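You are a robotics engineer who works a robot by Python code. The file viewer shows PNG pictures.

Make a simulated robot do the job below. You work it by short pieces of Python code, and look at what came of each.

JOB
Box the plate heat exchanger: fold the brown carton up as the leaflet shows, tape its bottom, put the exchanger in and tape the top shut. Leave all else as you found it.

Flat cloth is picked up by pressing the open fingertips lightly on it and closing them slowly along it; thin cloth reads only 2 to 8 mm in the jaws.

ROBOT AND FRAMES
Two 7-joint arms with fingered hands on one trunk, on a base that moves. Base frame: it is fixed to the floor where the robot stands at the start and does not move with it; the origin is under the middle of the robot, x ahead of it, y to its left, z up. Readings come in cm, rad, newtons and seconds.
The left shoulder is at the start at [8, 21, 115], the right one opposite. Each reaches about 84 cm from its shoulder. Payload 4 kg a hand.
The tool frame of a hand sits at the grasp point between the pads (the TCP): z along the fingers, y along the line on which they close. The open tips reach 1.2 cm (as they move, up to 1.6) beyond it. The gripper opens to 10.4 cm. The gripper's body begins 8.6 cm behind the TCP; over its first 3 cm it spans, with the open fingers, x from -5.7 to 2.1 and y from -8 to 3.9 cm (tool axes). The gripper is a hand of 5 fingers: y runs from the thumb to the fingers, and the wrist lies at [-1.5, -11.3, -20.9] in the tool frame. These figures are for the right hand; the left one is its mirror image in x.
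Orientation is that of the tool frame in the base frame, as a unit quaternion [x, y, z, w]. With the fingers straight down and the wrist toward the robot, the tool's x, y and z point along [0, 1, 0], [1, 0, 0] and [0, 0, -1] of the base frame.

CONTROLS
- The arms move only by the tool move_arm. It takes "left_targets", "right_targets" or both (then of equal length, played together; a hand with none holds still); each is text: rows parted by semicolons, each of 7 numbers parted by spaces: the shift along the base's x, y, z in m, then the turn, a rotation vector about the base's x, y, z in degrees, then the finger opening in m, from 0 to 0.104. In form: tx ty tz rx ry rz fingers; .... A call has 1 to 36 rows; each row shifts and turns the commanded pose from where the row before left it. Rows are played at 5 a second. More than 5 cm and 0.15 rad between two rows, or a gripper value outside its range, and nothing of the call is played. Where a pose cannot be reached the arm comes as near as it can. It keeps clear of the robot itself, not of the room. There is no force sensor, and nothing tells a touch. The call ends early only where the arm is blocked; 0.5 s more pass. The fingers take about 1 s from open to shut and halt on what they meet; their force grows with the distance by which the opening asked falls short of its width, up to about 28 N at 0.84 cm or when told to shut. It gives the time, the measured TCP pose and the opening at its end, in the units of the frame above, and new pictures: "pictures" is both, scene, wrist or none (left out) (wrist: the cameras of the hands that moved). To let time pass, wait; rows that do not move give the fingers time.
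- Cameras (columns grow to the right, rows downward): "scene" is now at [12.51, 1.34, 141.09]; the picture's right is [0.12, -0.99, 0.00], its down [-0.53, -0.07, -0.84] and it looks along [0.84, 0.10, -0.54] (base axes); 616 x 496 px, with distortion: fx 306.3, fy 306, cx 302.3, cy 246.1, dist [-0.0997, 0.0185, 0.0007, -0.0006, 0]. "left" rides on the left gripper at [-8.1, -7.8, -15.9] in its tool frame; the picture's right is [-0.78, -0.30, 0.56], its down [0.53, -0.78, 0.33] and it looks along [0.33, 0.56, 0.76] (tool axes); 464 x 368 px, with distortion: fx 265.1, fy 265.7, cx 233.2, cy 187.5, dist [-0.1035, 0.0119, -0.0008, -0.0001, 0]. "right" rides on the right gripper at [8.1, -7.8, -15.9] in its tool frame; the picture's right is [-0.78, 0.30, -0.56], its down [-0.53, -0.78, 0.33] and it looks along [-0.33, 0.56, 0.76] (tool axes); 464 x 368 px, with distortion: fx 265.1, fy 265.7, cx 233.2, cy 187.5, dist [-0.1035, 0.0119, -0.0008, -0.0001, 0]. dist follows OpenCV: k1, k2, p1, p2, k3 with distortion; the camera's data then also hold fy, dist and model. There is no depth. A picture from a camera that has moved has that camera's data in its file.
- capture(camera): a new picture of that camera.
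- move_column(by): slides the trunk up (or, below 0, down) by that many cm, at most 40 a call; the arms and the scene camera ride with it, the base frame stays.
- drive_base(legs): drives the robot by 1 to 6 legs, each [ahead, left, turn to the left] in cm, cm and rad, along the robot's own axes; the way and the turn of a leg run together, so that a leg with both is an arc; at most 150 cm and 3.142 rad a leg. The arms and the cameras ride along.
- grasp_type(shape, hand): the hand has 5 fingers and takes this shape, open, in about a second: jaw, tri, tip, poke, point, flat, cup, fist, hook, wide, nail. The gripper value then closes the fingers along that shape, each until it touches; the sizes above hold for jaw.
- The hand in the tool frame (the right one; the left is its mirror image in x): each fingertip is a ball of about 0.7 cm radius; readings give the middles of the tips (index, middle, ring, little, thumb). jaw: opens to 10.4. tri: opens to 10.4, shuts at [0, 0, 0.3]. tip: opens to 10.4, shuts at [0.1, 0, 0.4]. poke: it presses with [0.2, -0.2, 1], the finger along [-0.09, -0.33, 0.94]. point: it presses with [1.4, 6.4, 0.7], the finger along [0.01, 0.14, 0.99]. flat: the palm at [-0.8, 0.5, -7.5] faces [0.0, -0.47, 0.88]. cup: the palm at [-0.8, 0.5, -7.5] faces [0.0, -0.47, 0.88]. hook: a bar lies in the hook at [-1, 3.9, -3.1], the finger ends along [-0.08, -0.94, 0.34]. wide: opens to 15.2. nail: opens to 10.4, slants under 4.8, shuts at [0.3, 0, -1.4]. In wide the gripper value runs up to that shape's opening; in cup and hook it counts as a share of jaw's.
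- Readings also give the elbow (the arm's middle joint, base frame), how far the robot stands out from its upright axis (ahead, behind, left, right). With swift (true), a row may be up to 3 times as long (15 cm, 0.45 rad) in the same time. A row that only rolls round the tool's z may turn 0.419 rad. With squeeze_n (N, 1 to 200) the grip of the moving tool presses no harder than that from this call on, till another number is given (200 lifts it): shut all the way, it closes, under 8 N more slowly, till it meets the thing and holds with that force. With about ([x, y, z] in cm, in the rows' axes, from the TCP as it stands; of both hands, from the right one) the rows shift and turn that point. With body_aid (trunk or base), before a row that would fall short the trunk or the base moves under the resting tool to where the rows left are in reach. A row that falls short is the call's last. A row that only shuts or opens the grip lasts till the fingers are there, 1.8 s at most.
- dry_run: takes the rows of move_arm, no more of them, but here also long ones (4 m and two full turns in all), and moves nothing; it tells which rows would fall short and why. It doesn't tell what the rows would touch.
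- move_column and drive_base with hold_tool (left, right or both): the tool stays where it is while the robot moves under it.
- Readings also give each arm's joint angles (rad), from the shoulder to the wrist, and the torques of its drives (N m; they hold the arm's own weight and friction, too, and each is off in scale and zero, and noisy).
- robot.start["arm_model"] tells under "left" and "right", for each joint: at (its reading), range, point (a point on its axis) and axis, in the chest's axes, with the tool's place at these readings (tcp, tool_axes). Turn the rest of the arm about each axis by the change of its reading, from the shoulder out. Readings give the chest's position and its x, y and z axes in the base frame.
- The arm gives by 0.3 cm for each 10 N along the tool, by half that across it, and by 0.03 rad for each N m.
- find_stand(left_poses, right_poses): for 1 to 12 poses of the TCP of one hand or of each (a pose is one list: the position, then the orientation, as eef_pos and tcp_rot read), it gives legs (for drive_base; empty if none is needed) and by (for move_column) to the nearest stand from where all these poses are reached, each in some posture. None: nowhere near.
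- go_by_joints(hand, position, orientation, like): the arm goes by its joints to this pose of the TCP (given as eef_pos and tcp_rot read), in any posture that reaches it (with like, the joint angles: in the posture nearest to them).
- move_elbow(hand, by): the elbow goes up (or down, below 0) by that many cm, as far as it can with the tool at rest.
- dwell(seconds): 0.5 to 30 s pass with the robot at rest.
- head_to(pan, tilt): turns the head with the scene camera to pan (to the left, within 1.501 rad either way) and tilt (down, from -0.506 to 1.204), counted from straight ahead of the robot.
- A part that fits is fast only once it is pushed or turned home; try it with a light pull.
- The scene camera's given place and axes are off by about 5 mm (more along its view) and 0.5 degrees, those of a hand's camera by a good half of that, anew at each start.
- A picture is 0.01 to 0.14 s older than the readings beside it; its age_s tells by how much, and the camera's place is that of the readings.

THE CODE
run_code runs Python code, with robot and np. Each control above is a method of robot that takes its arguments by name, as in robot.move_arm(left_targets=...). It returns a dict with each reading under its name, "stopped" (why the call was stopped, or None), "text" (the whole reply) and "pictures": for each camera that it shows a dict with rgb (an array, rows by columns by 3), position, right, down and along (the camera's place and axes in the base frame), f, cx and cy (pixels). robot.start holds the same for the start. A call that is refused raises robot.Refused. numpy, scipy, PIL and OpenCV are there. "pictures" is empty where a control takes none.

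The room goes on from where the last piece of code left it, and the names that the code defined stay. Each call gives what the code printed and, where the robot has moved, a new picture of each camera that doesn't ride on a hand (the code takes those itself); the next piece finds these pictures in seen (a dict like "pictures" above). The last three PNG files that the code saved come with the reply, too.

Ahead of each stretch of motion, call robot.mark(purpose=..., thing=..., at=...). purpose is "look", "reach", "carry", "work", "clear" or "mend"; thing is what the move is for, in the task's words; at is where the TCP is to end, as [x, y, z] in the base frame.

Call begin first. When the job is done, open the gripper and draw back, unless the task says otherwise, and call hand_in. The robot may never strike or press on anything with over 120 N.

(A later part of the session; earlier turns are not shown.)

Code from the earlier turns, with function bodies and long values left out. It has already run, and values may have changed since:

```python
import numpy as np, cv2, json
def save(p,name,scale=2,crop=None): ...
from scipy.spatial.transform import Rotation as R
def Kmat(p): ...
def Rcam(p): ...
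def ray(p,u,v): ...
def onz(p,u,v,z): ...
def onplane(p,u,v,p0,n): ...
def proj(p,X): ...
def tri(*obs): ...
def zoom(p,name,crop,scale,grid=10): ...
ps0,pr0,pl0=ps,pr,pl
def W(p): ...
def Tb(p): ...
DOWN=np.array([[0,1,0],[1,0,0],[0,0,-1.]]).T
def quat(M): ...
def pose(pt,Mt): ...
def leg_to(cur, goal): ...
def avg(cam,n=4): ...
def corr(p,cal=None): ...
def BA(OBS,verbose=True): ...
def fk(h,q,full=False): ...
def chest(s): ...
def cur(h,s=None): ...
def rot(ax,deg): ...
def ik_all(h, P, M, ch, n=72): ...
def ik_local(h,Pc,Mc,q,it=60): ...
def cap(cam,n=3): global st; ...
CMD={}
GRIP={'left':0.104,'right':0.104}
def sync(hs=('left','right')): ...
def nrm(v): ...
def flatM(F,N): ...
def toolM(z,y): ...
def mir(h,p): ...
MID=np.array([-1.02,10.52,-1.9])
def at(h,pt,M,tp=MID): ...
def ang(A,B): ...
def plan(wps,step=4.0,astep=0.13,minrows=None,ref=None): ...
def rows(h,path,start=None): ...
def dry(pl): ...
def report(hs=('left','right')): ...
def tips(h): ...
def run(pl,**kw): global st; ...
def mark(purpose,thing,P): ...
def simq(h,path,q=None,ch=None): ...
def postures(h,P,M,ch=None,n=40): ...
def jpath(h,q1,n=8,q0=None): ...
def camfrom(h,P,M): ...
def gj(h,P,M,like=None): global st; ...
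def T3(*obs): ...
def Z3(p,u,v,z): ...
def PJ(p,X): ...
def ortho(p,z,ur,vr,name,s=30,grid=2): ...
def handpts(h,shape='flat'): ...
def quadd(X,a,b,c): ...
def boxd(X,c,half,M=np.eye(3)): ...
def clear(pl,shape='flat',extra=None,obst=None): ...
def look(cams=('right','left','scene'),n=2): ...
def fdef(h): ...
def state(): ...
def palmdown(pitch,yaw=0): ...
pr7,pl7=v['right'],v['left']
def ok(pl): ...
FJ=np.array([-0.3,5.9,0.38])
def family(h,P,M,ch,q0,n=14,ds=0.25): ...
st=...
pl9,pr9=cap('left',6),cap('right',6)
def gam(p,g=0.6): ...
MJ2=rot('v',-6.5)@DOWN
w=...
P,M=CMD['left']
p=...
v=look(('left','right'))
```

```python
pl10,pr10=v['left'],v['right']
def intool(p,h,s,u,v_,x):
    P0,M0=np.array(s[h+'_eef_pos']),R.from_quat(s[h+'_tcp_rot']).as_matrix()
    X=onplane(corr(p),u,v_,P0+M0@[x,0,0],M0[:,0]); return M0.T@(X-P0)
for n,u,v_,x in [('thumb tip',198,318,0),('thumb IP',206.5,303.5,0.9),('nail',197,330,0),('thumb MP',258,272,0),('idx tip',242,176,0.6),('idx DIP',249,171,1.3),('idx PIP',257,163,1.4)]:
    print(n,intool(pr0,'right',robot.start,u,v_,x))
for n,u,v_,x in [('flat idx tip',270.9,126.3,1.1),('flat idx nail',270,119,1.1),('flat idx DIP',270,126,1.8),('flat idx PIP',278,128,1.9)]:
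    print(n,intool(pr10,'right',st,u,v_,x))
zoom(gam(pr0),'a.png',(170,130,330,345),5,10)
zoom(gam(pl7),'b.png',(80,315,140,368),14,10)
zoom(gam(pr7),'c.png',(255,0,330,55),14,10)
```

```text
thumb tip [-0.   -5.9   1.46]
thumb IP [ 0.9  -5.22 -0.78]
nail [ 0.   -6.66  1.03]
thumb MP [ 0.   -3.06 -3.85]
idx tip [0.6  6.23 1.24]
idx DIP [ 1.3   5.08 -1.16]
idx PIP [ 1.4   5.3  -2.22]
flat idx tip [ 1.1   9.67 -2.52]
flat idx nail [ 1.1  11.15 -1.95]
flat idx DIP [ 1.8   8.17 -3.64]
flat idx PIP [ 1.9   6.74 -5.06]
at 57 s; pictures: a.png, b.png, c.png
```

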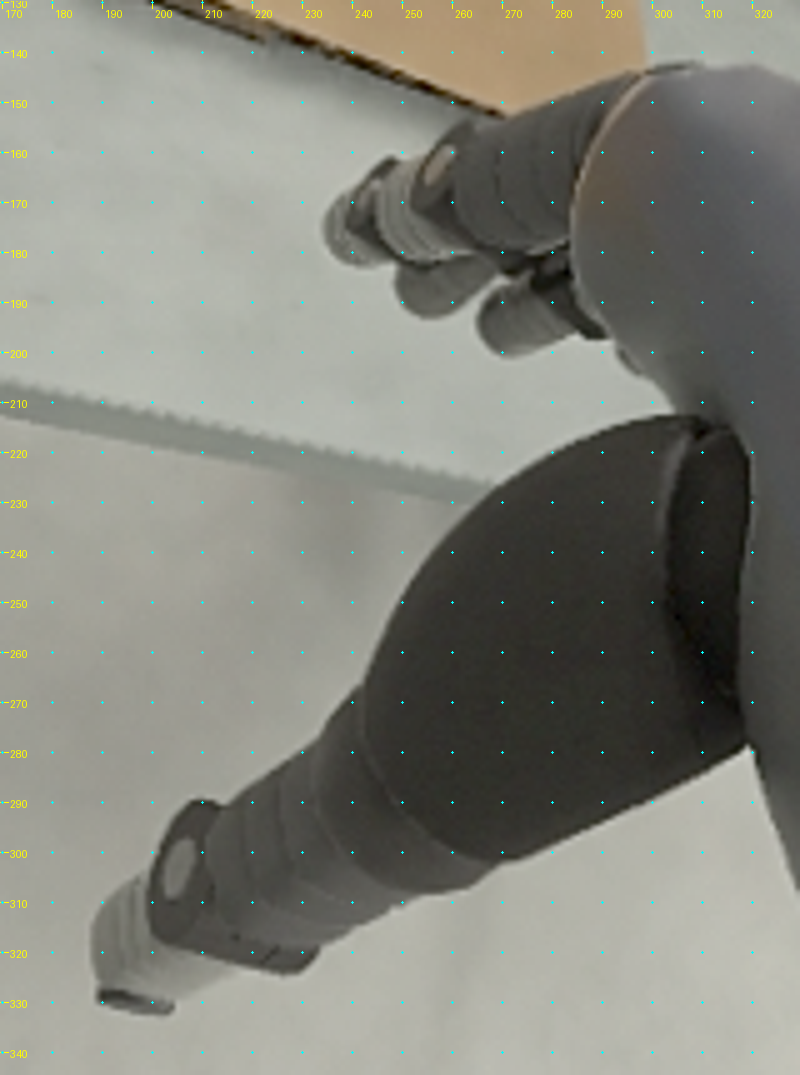

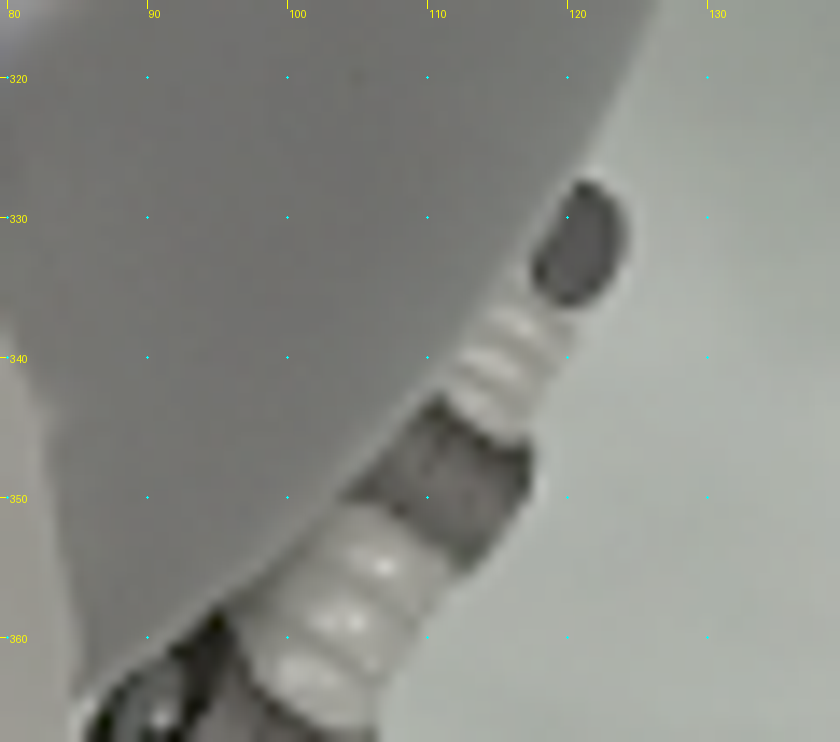

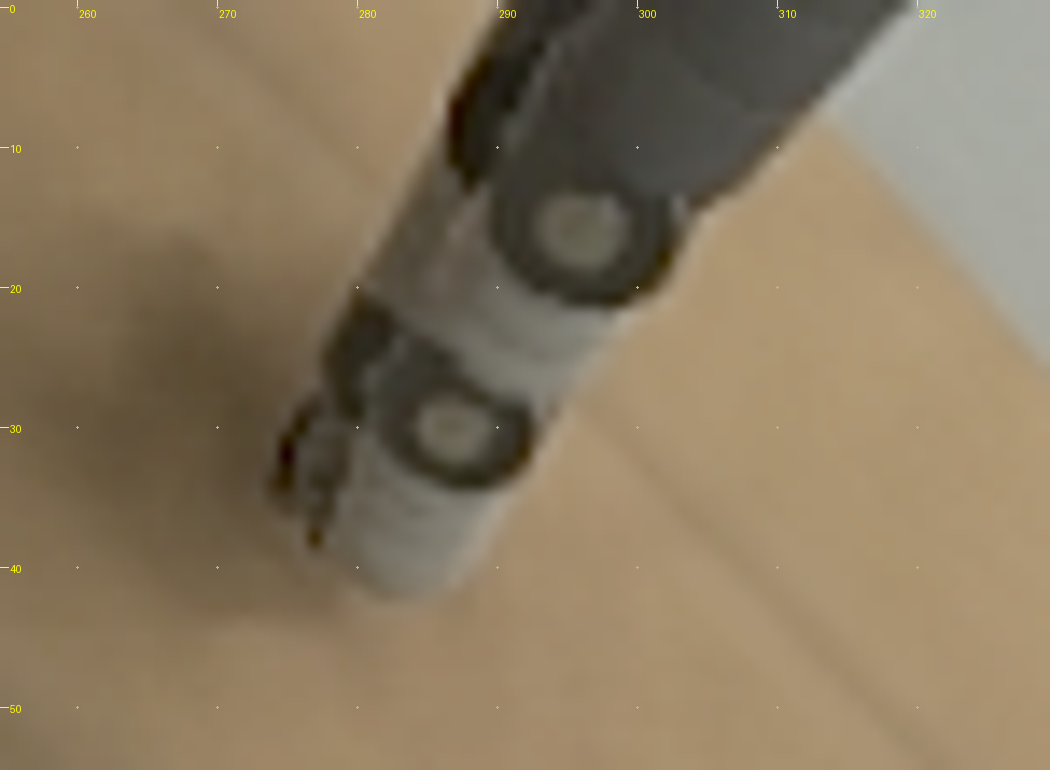

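```python
print('near edge',Z3(pl10,174,331.5,87.3),Z3(pl10,265,279,87.3),Z3(pl10,462,145.5,87.3),'hinge',Z3(pl10,373,75,87.3),'far',Z3(pl10,265.5,5,87.3))
print('from right',Z3(pr10,228,0.5,87.3),Z3(pr10,266,54,87.3),Z3(pr10,314,129,87.3))
print('bottom long corner',Z3(pr10,256.5,56.5,86.1),'bottom short corner',Z3(pr10,261.5,62.5,86.1))
print(T3((pl10,373,75),(pr10,369,149)))
save(pr10,'r.png',2)
```

```text
near edge [ 14.34 -39.53  87.3 ] [ 14.86 -48.66  87.3 ] [ 15.95 -62.86  87.3 ] hinge [ 23.85 -62.35  87.3 ] far [ 41.74 -60.78  87.3 ]
from right [ 14.35 -40.08  87.3 ] [ 14.64 -46.62  87.3 ] [ 14.7  -55.94  87.3 ]
bottom long corner [ 14.6  -46.12  86.1 ] bottom short corner [ 14.74 -46.92  86.1 ]
(array([ 25.56, -63.66,  85.11]), [0.5, 0.5])
at 57 s; pictures: r.png
```

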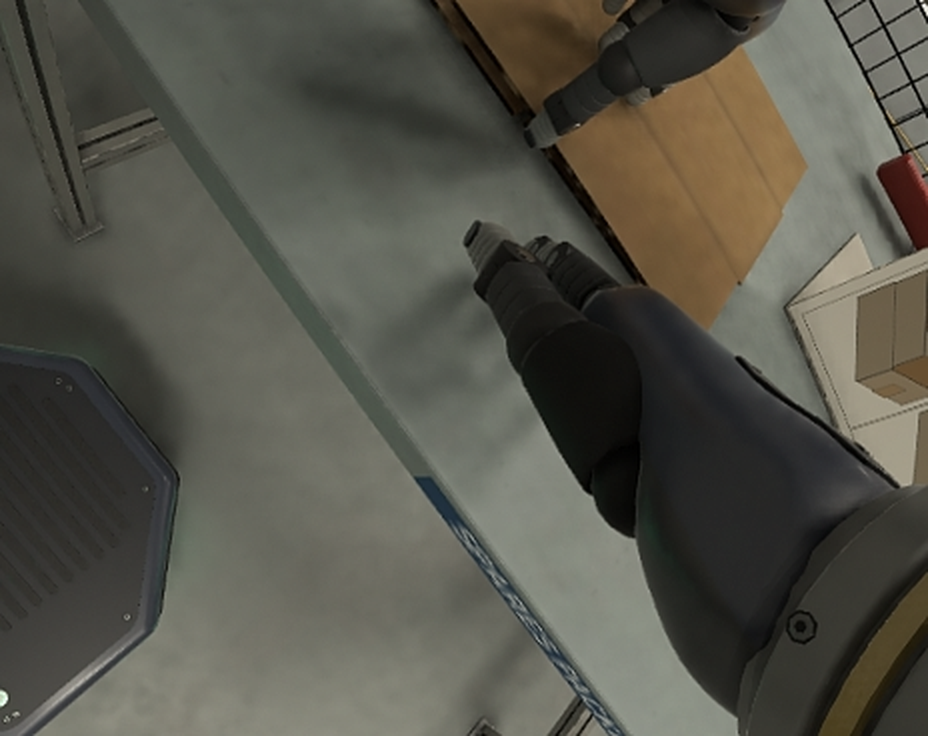

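```python
MH=rot('v',4)@DOWN
MRn=palmdown(45,4)
w={'left':[(np.array([20.5,-47,91.0]),rot('v',2)@DOWN,0.06),(np.array([26.3,-44.6,90.0]),MH,0.0),(np.array([26.5,-44.5,88.6]),MH,0.0),(np.array([26.5,-44.5,87.75]),MH,0.0)],
   'right':[at('right',[9.7,-53.5,88.4],palmdown(41,18)),at('right',[11.3,-49.5,88],palmdown(45,6)),at('right',[12.4,-48.8,87.1],MRn),at('right',[13.0,-48.7,86.72],MRn)]}
p=plan(w,step=[2,2,0.8,0.45],minrows=[2,4,2,2]); clear(p,{'left':'jaw','right':'flat'})
mark('reach','brown carton',p['right'][-1][0])
if ok(p): run(p,squeeze_n=200)
print(tips('left'),tips('right'),st['left_joint torques'],st['right_joint torques'])
v=look(('left','right'))
```

```text
left {'leaflet': (21.2, 11, [-8.0, -8.0, -16.0]), 'exch': (23.9, 11, [4.0, 2.0, -8.0]), 'table': (8.1, 11, [4.0, 2.0, -8.0])}
right {'leaflet': (22.4, 0, [-3.0, 10.0, -2.0]), 'exch': (29.9, 11, [4.0, 6.0, -5.0]), 'table': (-0.0, 11, [-1.0, 11.0, -2.0])}
dry [12, 12] every row is in reach
left fingertips at the last pose, as now bent (base frame): [[95.3, 5.4, 86.9], [94.7, 7.0, 87.1], [93.9, 8.4, 87.3], [93.5, 9.9, 88.9], [86.3, 2.6, 87.6]]
right fingertips at the last pose, as now bent (base frame): [[77.9, -3.0, 87.6], [79.6, -4.6, 86.9], [79.9, -7.0, 87.5], [79.2, -9.8, 89.4], [73.8, -1.7, 91.0]]
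left tcp [ 26.79 -44.54  88.43] err [ 0.29 -0.04  0.68] rot [-0.37 -0.63 -0.12] w 0.0 elbow [  4.23 -20.71 125.79] q [-0.063, 1.304, -2.066, 0.892, 0.965, -0.796, 1.435]
right tcp [  2.14 -48.44  88.07] err [-0.19 -0.01  0.11] rot [ 0.08  0.08 -0.08] w 0.0 elbow [ -3.85 -79.19 119.21] q [0.604, 1.07, -2.1, 1.833, 0.55, -1.227, 1.529]
[[ 27.06 -44.91  88.06]
 [ 27.16 -43.47  88.13]
 [ 27.1  -41.93  88.32]
 [ 27.44 -40.21  89.61]
 [ 26.45 -44.28  88.26]] [[ 12.01 -46.56  87.54]
 [ 13.04 -48.68  86.84]
 [ 12.5  -51.01  87.45]
 [ 10.65 -53.38  89.28]
 [  8.61 -43.87  90.91]] [0.15, 7.48, -1.86, 1.19, 0.64, -0.97, -0.26] [-0.4, 8.81, 4.69, 3.93, -0.64, 0.07, 0.08]
at 61 s; pictures: scene, l.png, r.png
```

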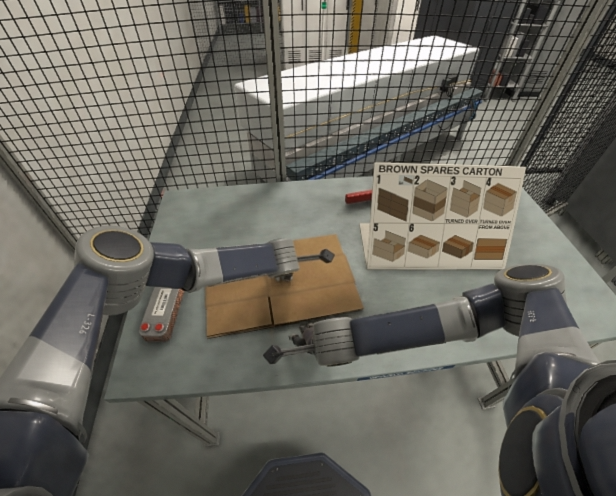

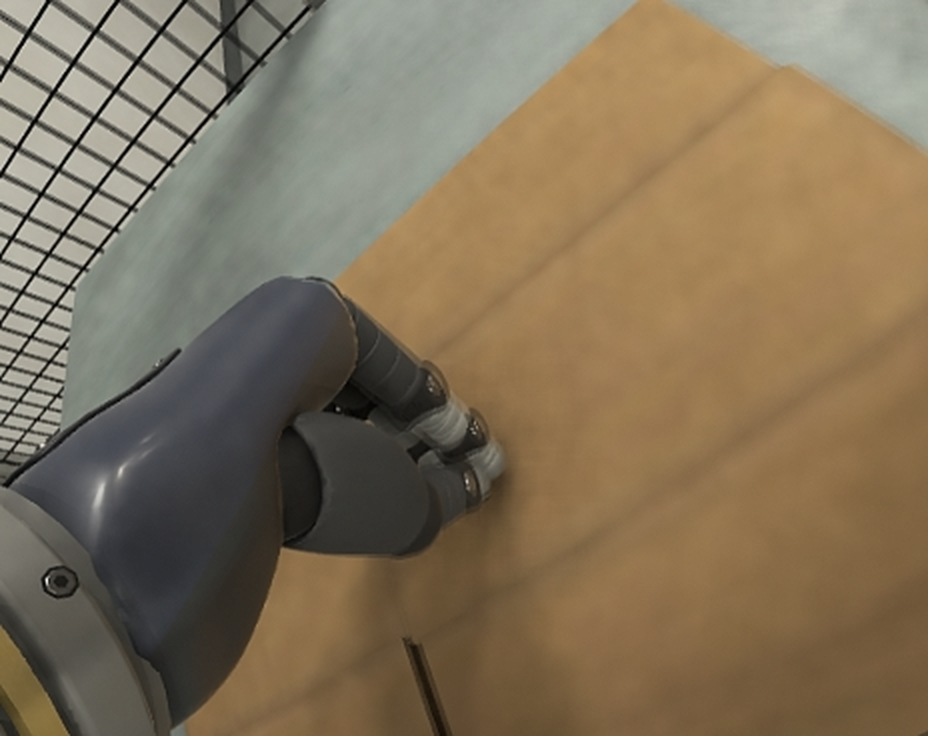

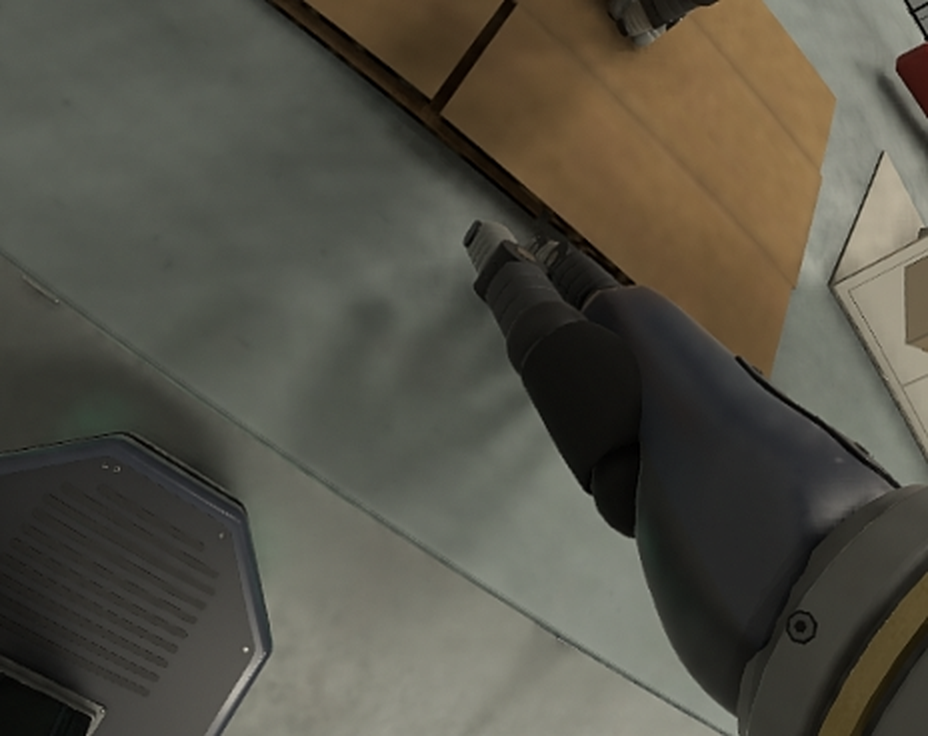

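```python
p=plan({'right':[at('right',[13.5,-48.7,86.58],MRn),at('right',[14.55,-48.7,86.6],MRn)]},step=0.4)
mark('work','brown carton',p['right'][-1][0]); run(p)
print(tips('right'),st['right_joint torques'],fdef('right'))
pr11=cap('right',3); zoom(gam(pr11),'r.png',(190,0,360,160),7,10); print(tips('left')[0])
```

```text
right tcp [  3.73 -48.1   87.95] err [-0.16  0.32  0.11] rot [-0.03 -0.15 -0.06] w 0.0 elbow [ -3.31 -79.24 119.94] q [0.585, 1.086, -2.077, 1.787, 0.581, -1.199, 1.501]
[[ 13.59 -46.22  87.45]
 [ 14.2  -48.37  86.59]
 [ 14.08 -50.68  87.37]
 [ 12.23 -53.04  89.2 ]
 [ 10.18 -43.53  90.8 ]] [-0.28, 9.01, 4.42, 3.12, -0.51, 0.03, 0.14] [[0.1, 0.09, 0.01], [0.03, -0.03, 0.24], [0.0, 0.11, -0.08], [-0.11, -0.0, -0.16], [0.02, -0.04, 0.05]]
[ 27.15 -44.85  88.1 ]
at 64 s; pictures: scene, r.png
```

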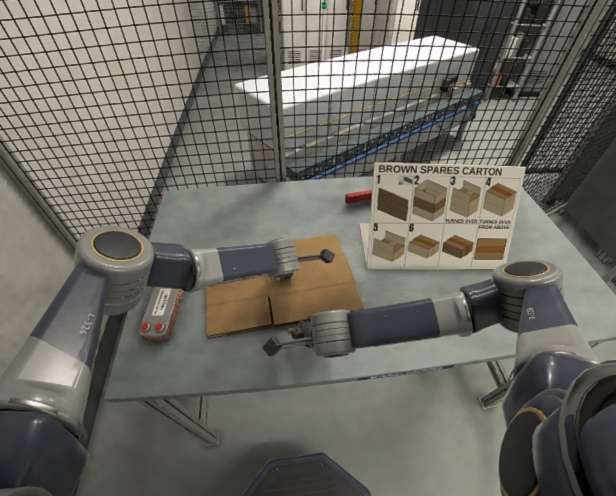

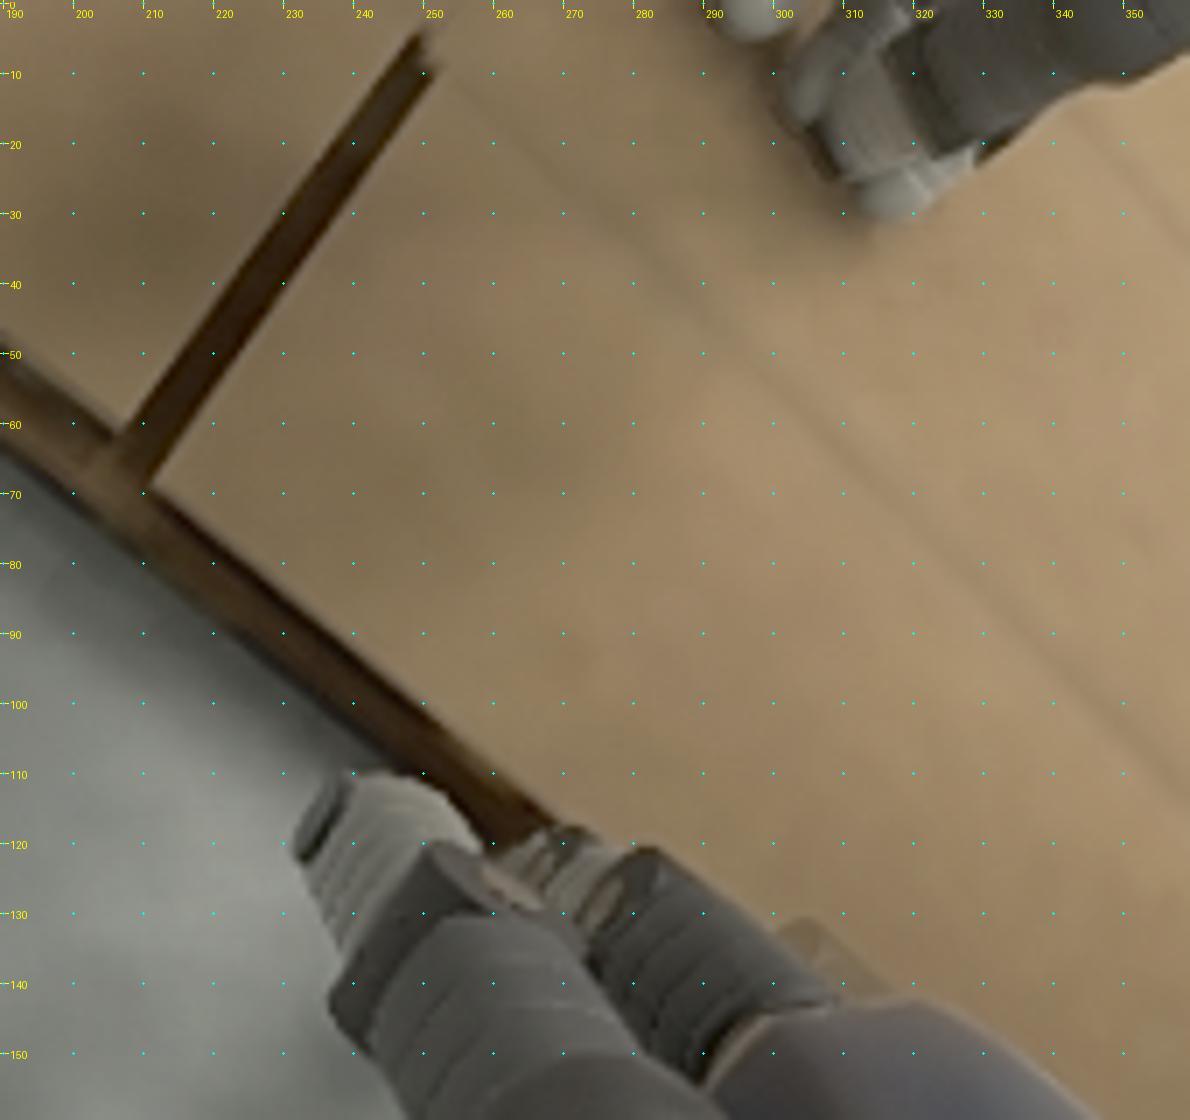

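```python
p=plan({'right':[at('right',[14.95,-48.7,86.8],palmdown(44,4)),at('right',[15.3,-48.7,87.7],palmdown(39,4))]},step=0.4,ref=MID)
if ok(p): run(p)
print(tips('right'),st['right_joint torques'],fdef('right'))
pr11=cap('right',3); zoom(gam(pr11),'r.png',(190,0,360,160),7,10); print(tips('left')[0])
```

```text
dry [2] every row is in reach
right fingertips at the last pose, as now bent (base frame): [[79.9, -2.2, 88.5], [81.6, -4.0, 87.6], [82.0, -6.2, 88.5], [81.1, -9.0, 90.1], [75.5, -1.0, 91.5]]
right tcp [  4.11 -48.17  87.91] err [-0.46  0.26  0.09] rot [ 0.14  0.38 -0.06] w 0.0 elbow [ -3.78 -78.86 119.15] q [0.606, 1.058, -2.124, 1.82, 0.422, -1.206, 1.583]
[[ 13.98 -46.29  88.37]
 [ 14.46 -48.6   87.56]
 [ 14.33 -50.71  88.34]
 [ 12.46 -53.13  89.91]
 [ 10.26 -43.63  91.41]] [0.57, 11.2, 7.31, 2.25, -2.58, 0.01, 0.13] [[0.1, 0.09, 0.01], [-0.12, -0.2, 0.37], [0.05, -0.03, -0.03], [-0.11, -0.0, -0.16], [0.02, -0.04, 0.05]]
[ 26.97 -45.01  88.18]
at 67 s; pictures: scene, r.png
```

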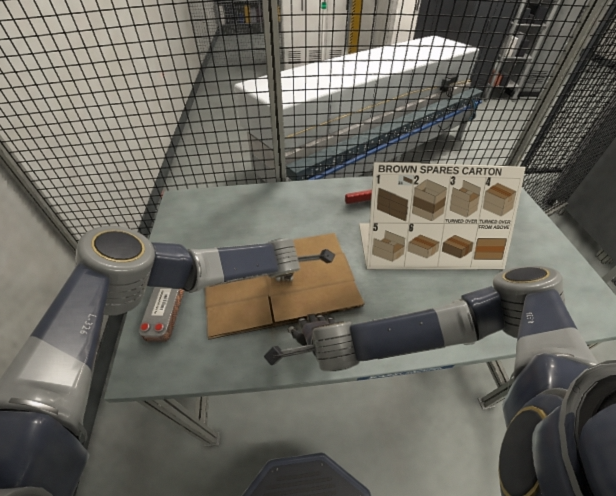

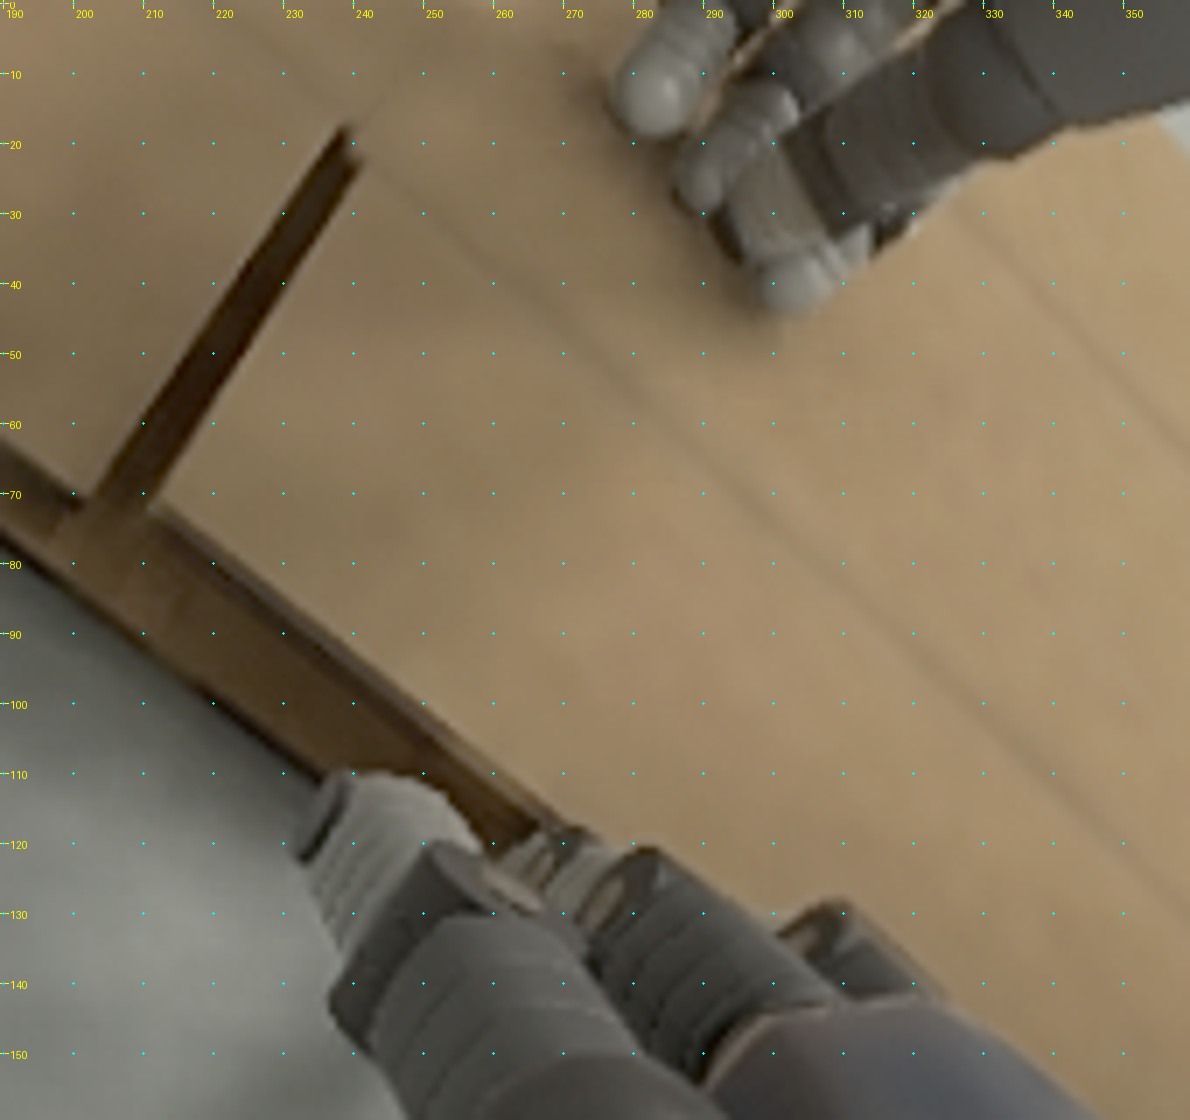

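```python
p=plan({'right':[at('right',[15.6,-48.7,88.7],palmdown(31,4)),at('right',[16.2,-48.7,89.3],palmdown(23,4)),at('right',[17.4,-48.7,89.1],palmdown(21,4))]},step=0.45,astep=0.07,ref=MID)
if ok(p): run(p)
print(tips('right'),st['right_joint torques'],fdef('right'))
pr11=cap('right',3); save(gam(pr11,0.8),'r.png',2); print(tips('left')[0])
```

```text
dry [9] every row is in reach
right fingertips at the last pose, as now bent (base frame): [[81.7, -1.5, 89.6], [83.5, -3.3, 89.4], [83.7, -5.5, 89.6], [82.5, -8.5, 90.6], [76.7, -0.7, 91.4]]
right tcp [  6.66 -48.31  86.05] err [-0.49  0.09  0.14] rot [ 0.05  0.2  -0.21] w 0.0 elbow [ -5.6  -78.42 116.45] q [0.634, 0.946, -2.3, 1.772, -0.099, -1.234, 1.841]
[[ 15.89 -46.5   89.6 ]
 [ 17.08 -48.75  89.37]
 [ 16.24 -50.91  89.59]
 [ 13.97 -53.35  90.45]
 [ 11.42 -43.87  91.38]] [0.46, 10.63, 6.7, 2.67, -2.48, -0.42, 0.09] [[0.1, 0.09, 0.01], [-0.11, 0.08, -0.21], [0.05, -0.03, -0.03], [-0.11, -0.0, -0.16], [0.02, -0.04, 0.05]]
[ 26.99 -44.9   88.24]
at 69 s; pictures: scene, r.png
```

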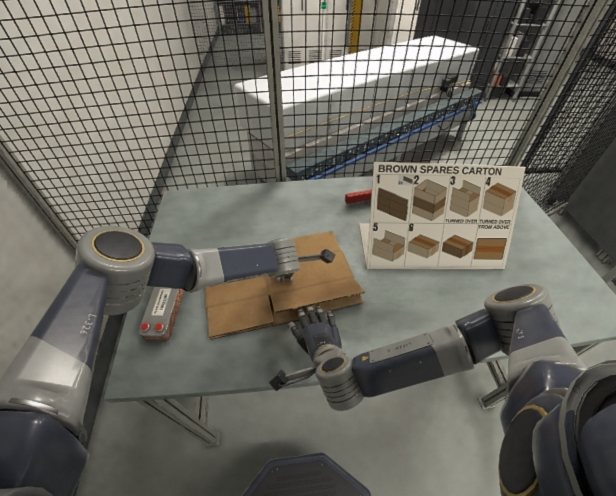

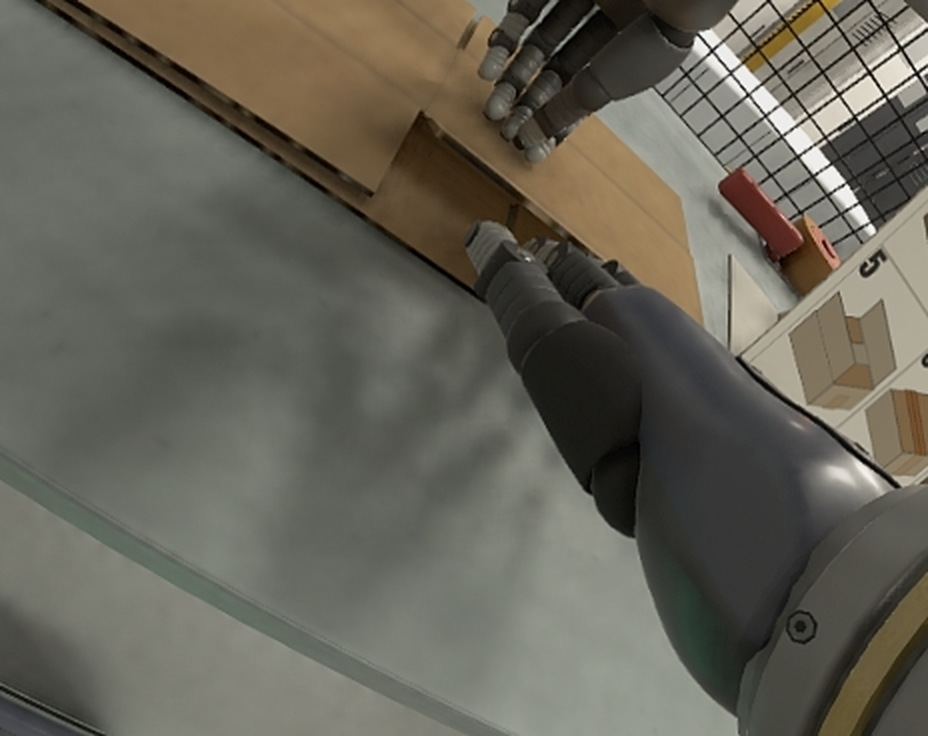

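```python
ps11=cap('scene',6); pl11=cap('left',3)
zoom(gam(ps11,0.8),'s.png',(262,270,380,345),10,10); zoom(gam(pr11),'r.png',(190,40,340,160),8,10); save(pl11,'l.png',2)
print(PJ(ps11,tips('right')),PJ(pr11,tips('right')))
print(T3((pr11,211,55),(ps11,272.5,309.5)))
```

```text
[[300.57 310.14]
 [308.96 305.51]
 [317.99 307.05]
 [329.39 312.24]
 [291.5  324.27]] [[271.11 125.69]
 [289.21 136.17]
 [306.13 155.08]
 [330.23 183.42]
 [249.51 120.62]]
(array([ 16.36, -39.36,  90.49]), [0.28, 0.28])
at 69 s; pictures: s.png, r.png, l.png
```

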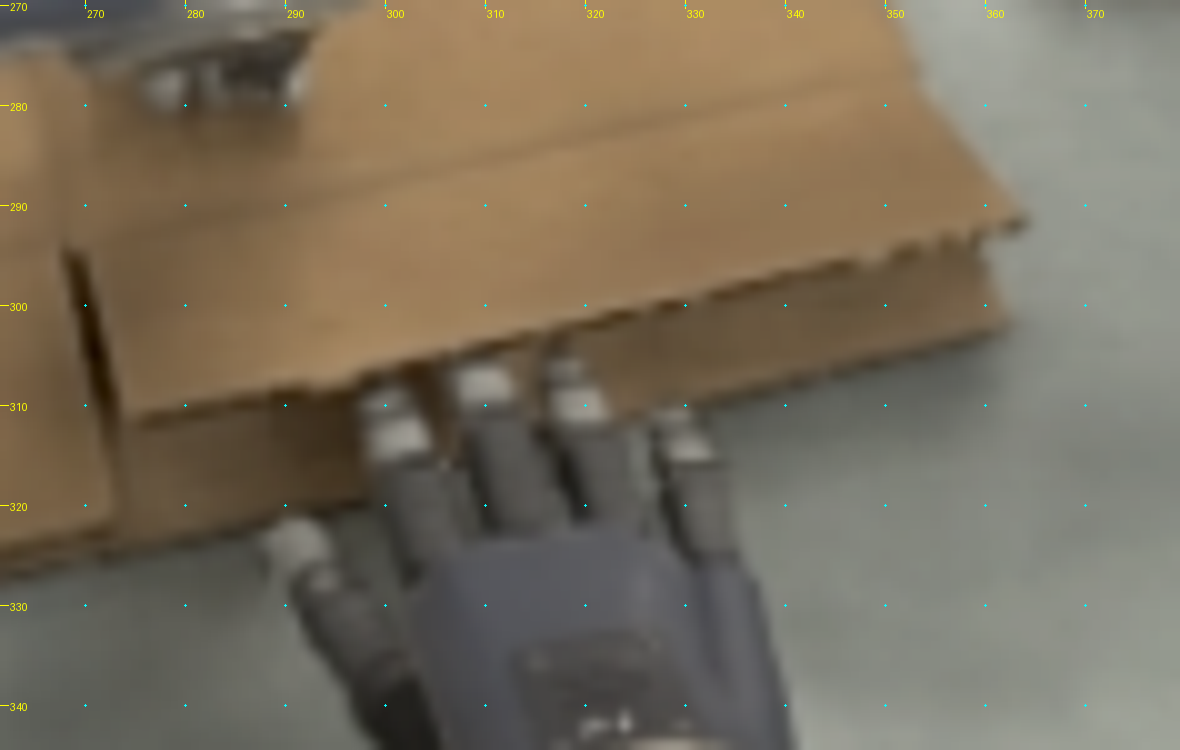

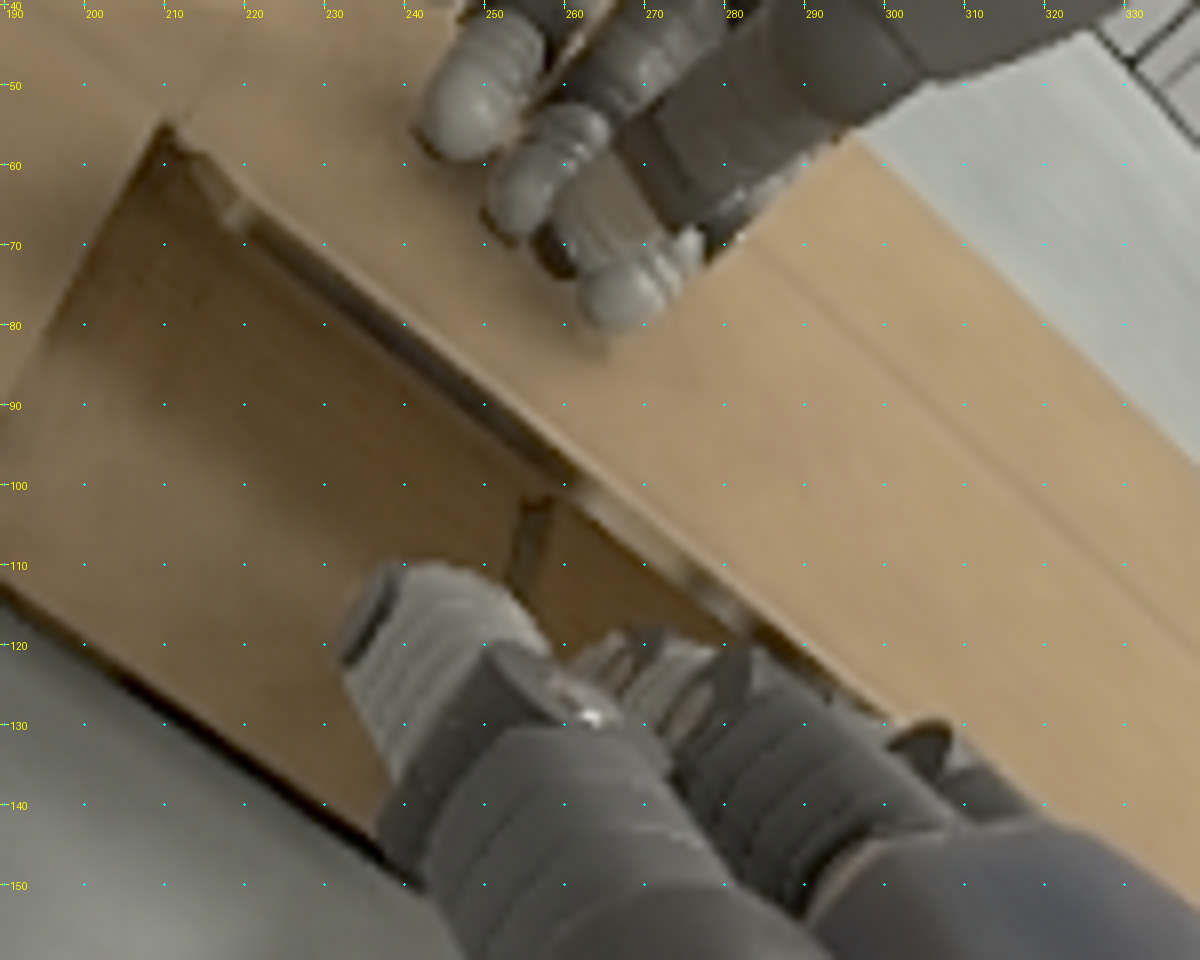

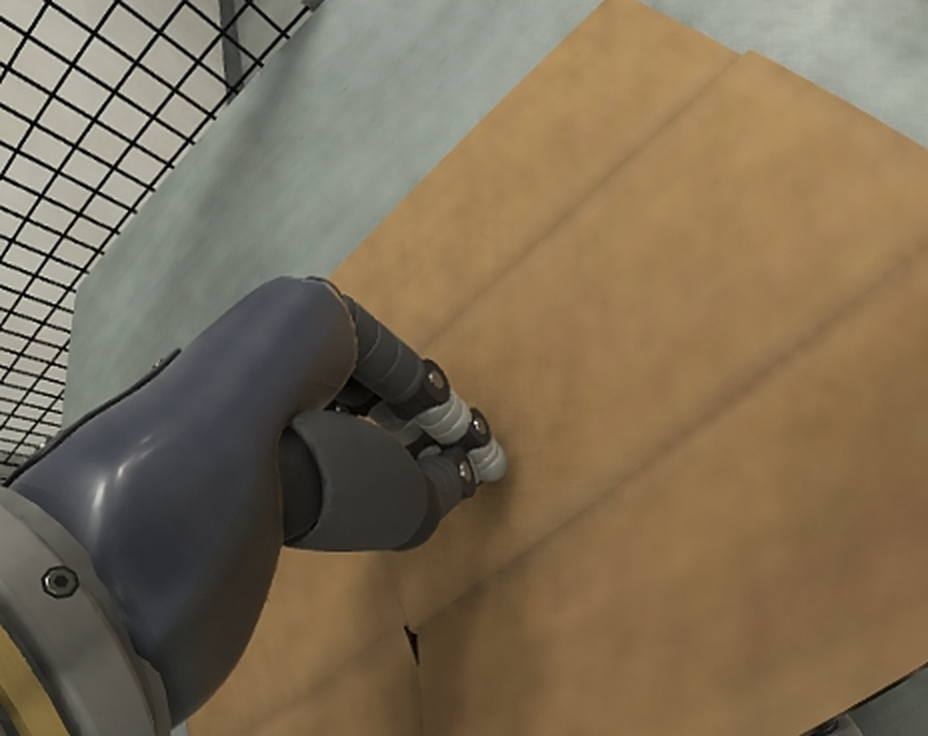

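```python
print('bottom edge',Z3(ps11,263,327,86.3),Z3(ps11,298,319.5,86.3),Z3(ps11,362.5,302,86.8))
print('top edge',Z3(ps11,274,311.5,90.5),Z3(ps11,364,291,90.5))
print('hinge',Z3(ps11,268,294,87.3),Z3(ps11,353,277,87.3),Z3(pl11,203,312.5,87.3),Z3(pl11,372,25,87.3))
print('slot',Z3(pr11,256,103,86.3),Z3(pr11,190,113,86.1),Z3(pr11,242,150,86.1))
print('A end',Z3(ps11,207.5,336,86.6),Z3(ps11,206,276,86.6))
```

```text
bottom edge [ 14.09 -36.78  86.3 ] [ 15.15 -45.72  86.3 ] [ 17.85 -63.13  86.8 ]
top edge [ 15.78 -39.97  90.5 ] [ 18.88 -63.23  90.5 ]
hinge [ 23.07 -38.55  87.3 ] [ 25.76 -62.3   87.3 ] [ 23.41 -38.82  87.3 ] [ 36.26 -61.16  87.3 ]
slot [ 23.1  -45.56  86.3 ] [ 14.58 -40.55  86.1 ] [ 15.19 -46.25  86.1 ]
A end [ 12.99 -23.04  86.6 ] [ 31.58 -21.17  86.6 ]
at 69 s; pictures: none, as the robot has not moved
```

```python
p=plan({'right':[at('right',[17.2,-49.8,88.1],palmdown(17,7)),at('right',[18.6,-52.3,87.7],palmdown(15,8)),at('right',[20.4,-53.6,87.5],palmdown(14,8))]},step=0.7,astep=0.07,ref=MID)
clear(p)
if ok(p): run(p)
print(tips('right'),st['right_joint torques'],fdef('right'))
pr12=cap('right',3); save(gam(pr12,0.8),'r.png',2); print(tips('left')[0]); ps12=cap('scene',4); zoom(gam(ps12,0.8),'s.png',(190,220,390,370),6,10)
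```

```text
right {'leaflet': (14.7, 12, [-3.0, 10.0, -2.0]), 'exch': (29.9, 0, [4.0, 6.0, -5.0]), 'table': (0.8, 12, [-1.0, 11.0, -2.0])}
dry [13] every row is in reach
right fingertips at the last pose, as now bent (base frame): [[86.1, -5.2, 87.9], [88.3, -6.6, 87.9], [88.4, -9.0, 87.9], [87.4, -12.1, 88.6], [80.9, -4.8, 89.2]]
right tcp [ 10.38 -53.83  83.16] err [-0.24  0.11  0.07] rot [-0.16  0.02  0.36] w 9.61 elbow [ -7.01 -81.68 118.22] q [0.782, 1.012, -2.473, 1.651, -0.379, -0.998, 2.009]
[[ 18.75 -51.42  87.72]
 [ 20.14 -53.36  87.23]
 [ 19.62 -55.73  87.85]
 [ 17.46 -58.35  88.42]
 [ 14.06 -49.11  89.06]] [0.22, 9.85, 5.75, 2.91, -1.36, -0.96, 0.18] [[0.06, -0.06, 0.17], [0.06, 0.06, 0.33], [0.05, -0.03, -0.03], [-0.11, -0.0, -0.16], [0.02, -0.04, 0.05]]
[ 26.86 -44.87  88.13]
at 72 s; pictures: scene, r.png, s.png
```

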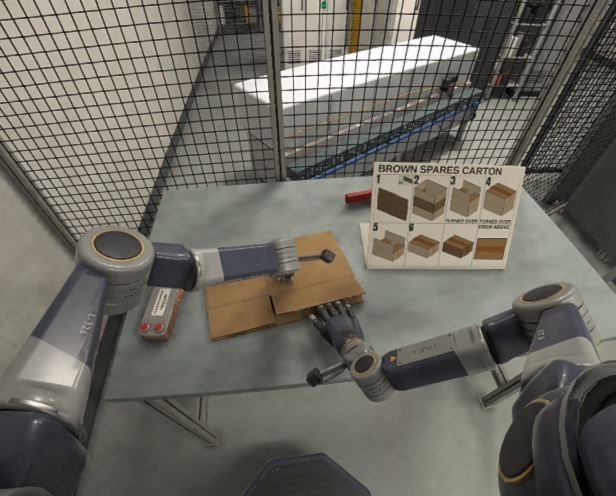

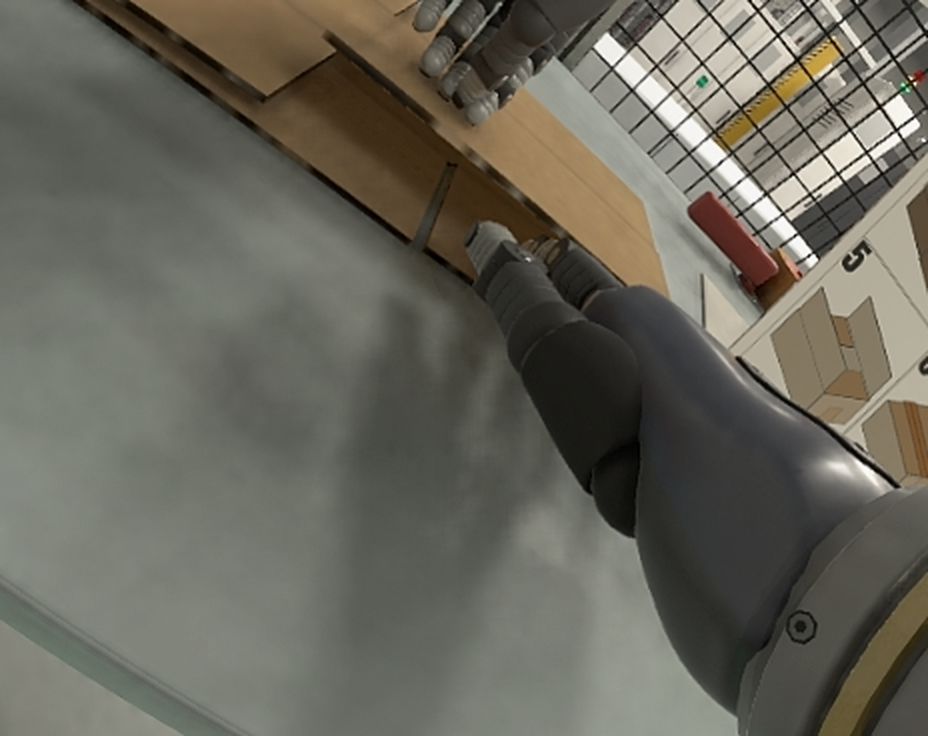

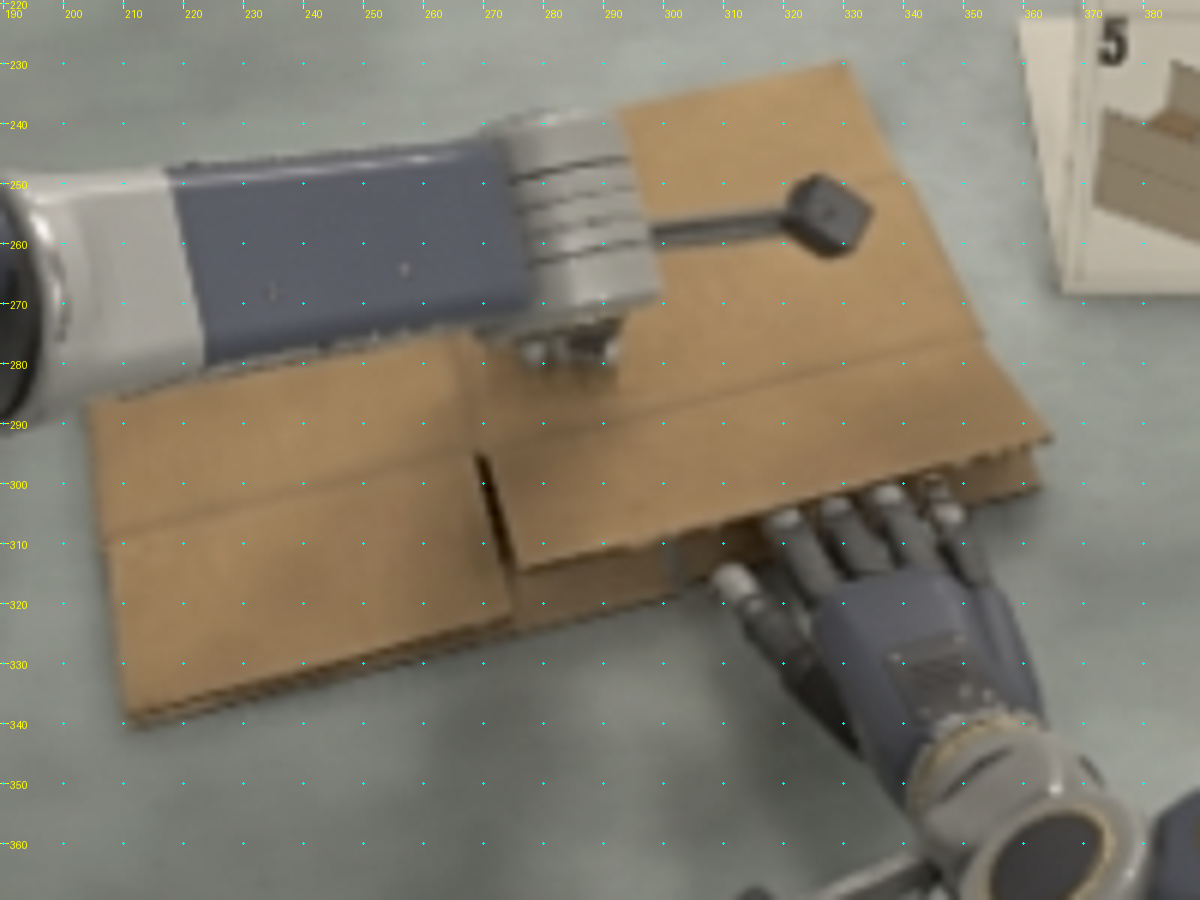

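```python
for n,u,v_,z in [('Anear',206.5,310,86.65),('nl',210.5,338,86.65),('Dnear',269,295,87.3),('Cnear',353.7,275,87.3),('fr',330.5,229.5,87.3),('Cfar',341.5,248,87.3)]: print(n,Z3(ps12,u,v_,z))
GAM=10
w={'right':[at('right',[20.4,-53.6,86.65],palmdown(14,8))]*2,
   'left':[(np.array([26.5,-44.0,92.0]),MH,0.0),(np.array([25.5,-33,101.0]),rot('z',35)@rot('v',20)@DOWN,0.06)]}
p=plan(w,step=[1.5,4],minrows=[3,1]); clear(p,{'left':'jaw','right':'flat'})
mark('reach','brown carton',[24,-27,95])
if ok(p): run(p)
st=robot.grasp_type(shape='flat',hand='left'); GRIP['left']=0.104
print(tips('right'),st['right_joint torques'],fdef('right'))
v=look(('right','left')); ps13=cap('scene',4); zoom(gam(ps13,0.8),'s.png',(190,220,390,370),6,10)
```

```text
Anear [ 20.41 -22.27  86.65]
nl [ 12.38 -23.87  86.65]
Dnear [ 22.74 -38.82  87.3 ]
Cnear [ 26.42 -62.64  87.3 ]
fr [ 44.77 -59.35  87.3 ]
Cfar [ 36.68 -61.25  87.3 ]
right {'leaflet': (14.6, 2, [-5.0, 7.0, -3.0]), 'exch': (34.6, 0, [4.0, 6.0, -5.0]), 'table': (-0.1, 2, [-1.0, 11.0, -2.0])}
left {'leaflet': (21.7, 0, [-8.0, -8.0, -16.0]), 'exch': (19.9, 8, [4.0, 2.0, -8.0]), 'table': (9.5, 0, [4.0, 2.0, -8.0])}
dry [9, 9] every row is in reach
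left fingertips at the last pose, as now bent (base frame): [[86.0, 14.3, 100.6], [84.7, 15.5, 100.5], [83.4, 16.3, 100.8], [82.4, 17.8, 101.9], [85.4, 15.0, 100.8]]
right fingertips at the last pose, as now bent (base frame): [[86.1, -5.2, 87.0], [88.1, -6.6, 86.5], [88.4, -9.0, 87.1], [87.4, -12.1, 87.7], [80.9, -4.8, 88.3]]
right tcp [ 10.52 -53.71  82.39] err [-0.09  0.24  0.15] rot [-0.07 -0.24  0.05] w 9.61 elbow [ -7.04 -81.68 117.71] q [0.782, 0.995, -2.473, 1.628, -0.394, -0.995, 2.019]
left tcp [ 25.37 -32.89 100.93] err [-0.13  0.11 -0.07] rot [ 0.04 -0.15  0.01] w 5.92 elbow [  3.23 -10.74 133.39] q [0.258, 1.562, -1.873, 1.115, 1.386, -1.267, 1.532]
[[ 19.   -51.27  87.21]
 [ 20.38 -53.41  86.88]
 [ 19.68 -55.76  87.13]
 [ 17.57 -58.25  87.68]
 [ 14.21 -49.    88.32]] [-0.44, 7.67, 3.98, 3.45, -0.86, -0.41, 0.07] [[0.1, 0.0, -0.06], [-0.09, 0.07, -0.05], [-0.06, -0.1, -0.02], [-0.11, -0.0, -0.16], [0.02, -0.04, 0.05]]
at 76 s; pictures: scene, r.png, l.png, s.png
```

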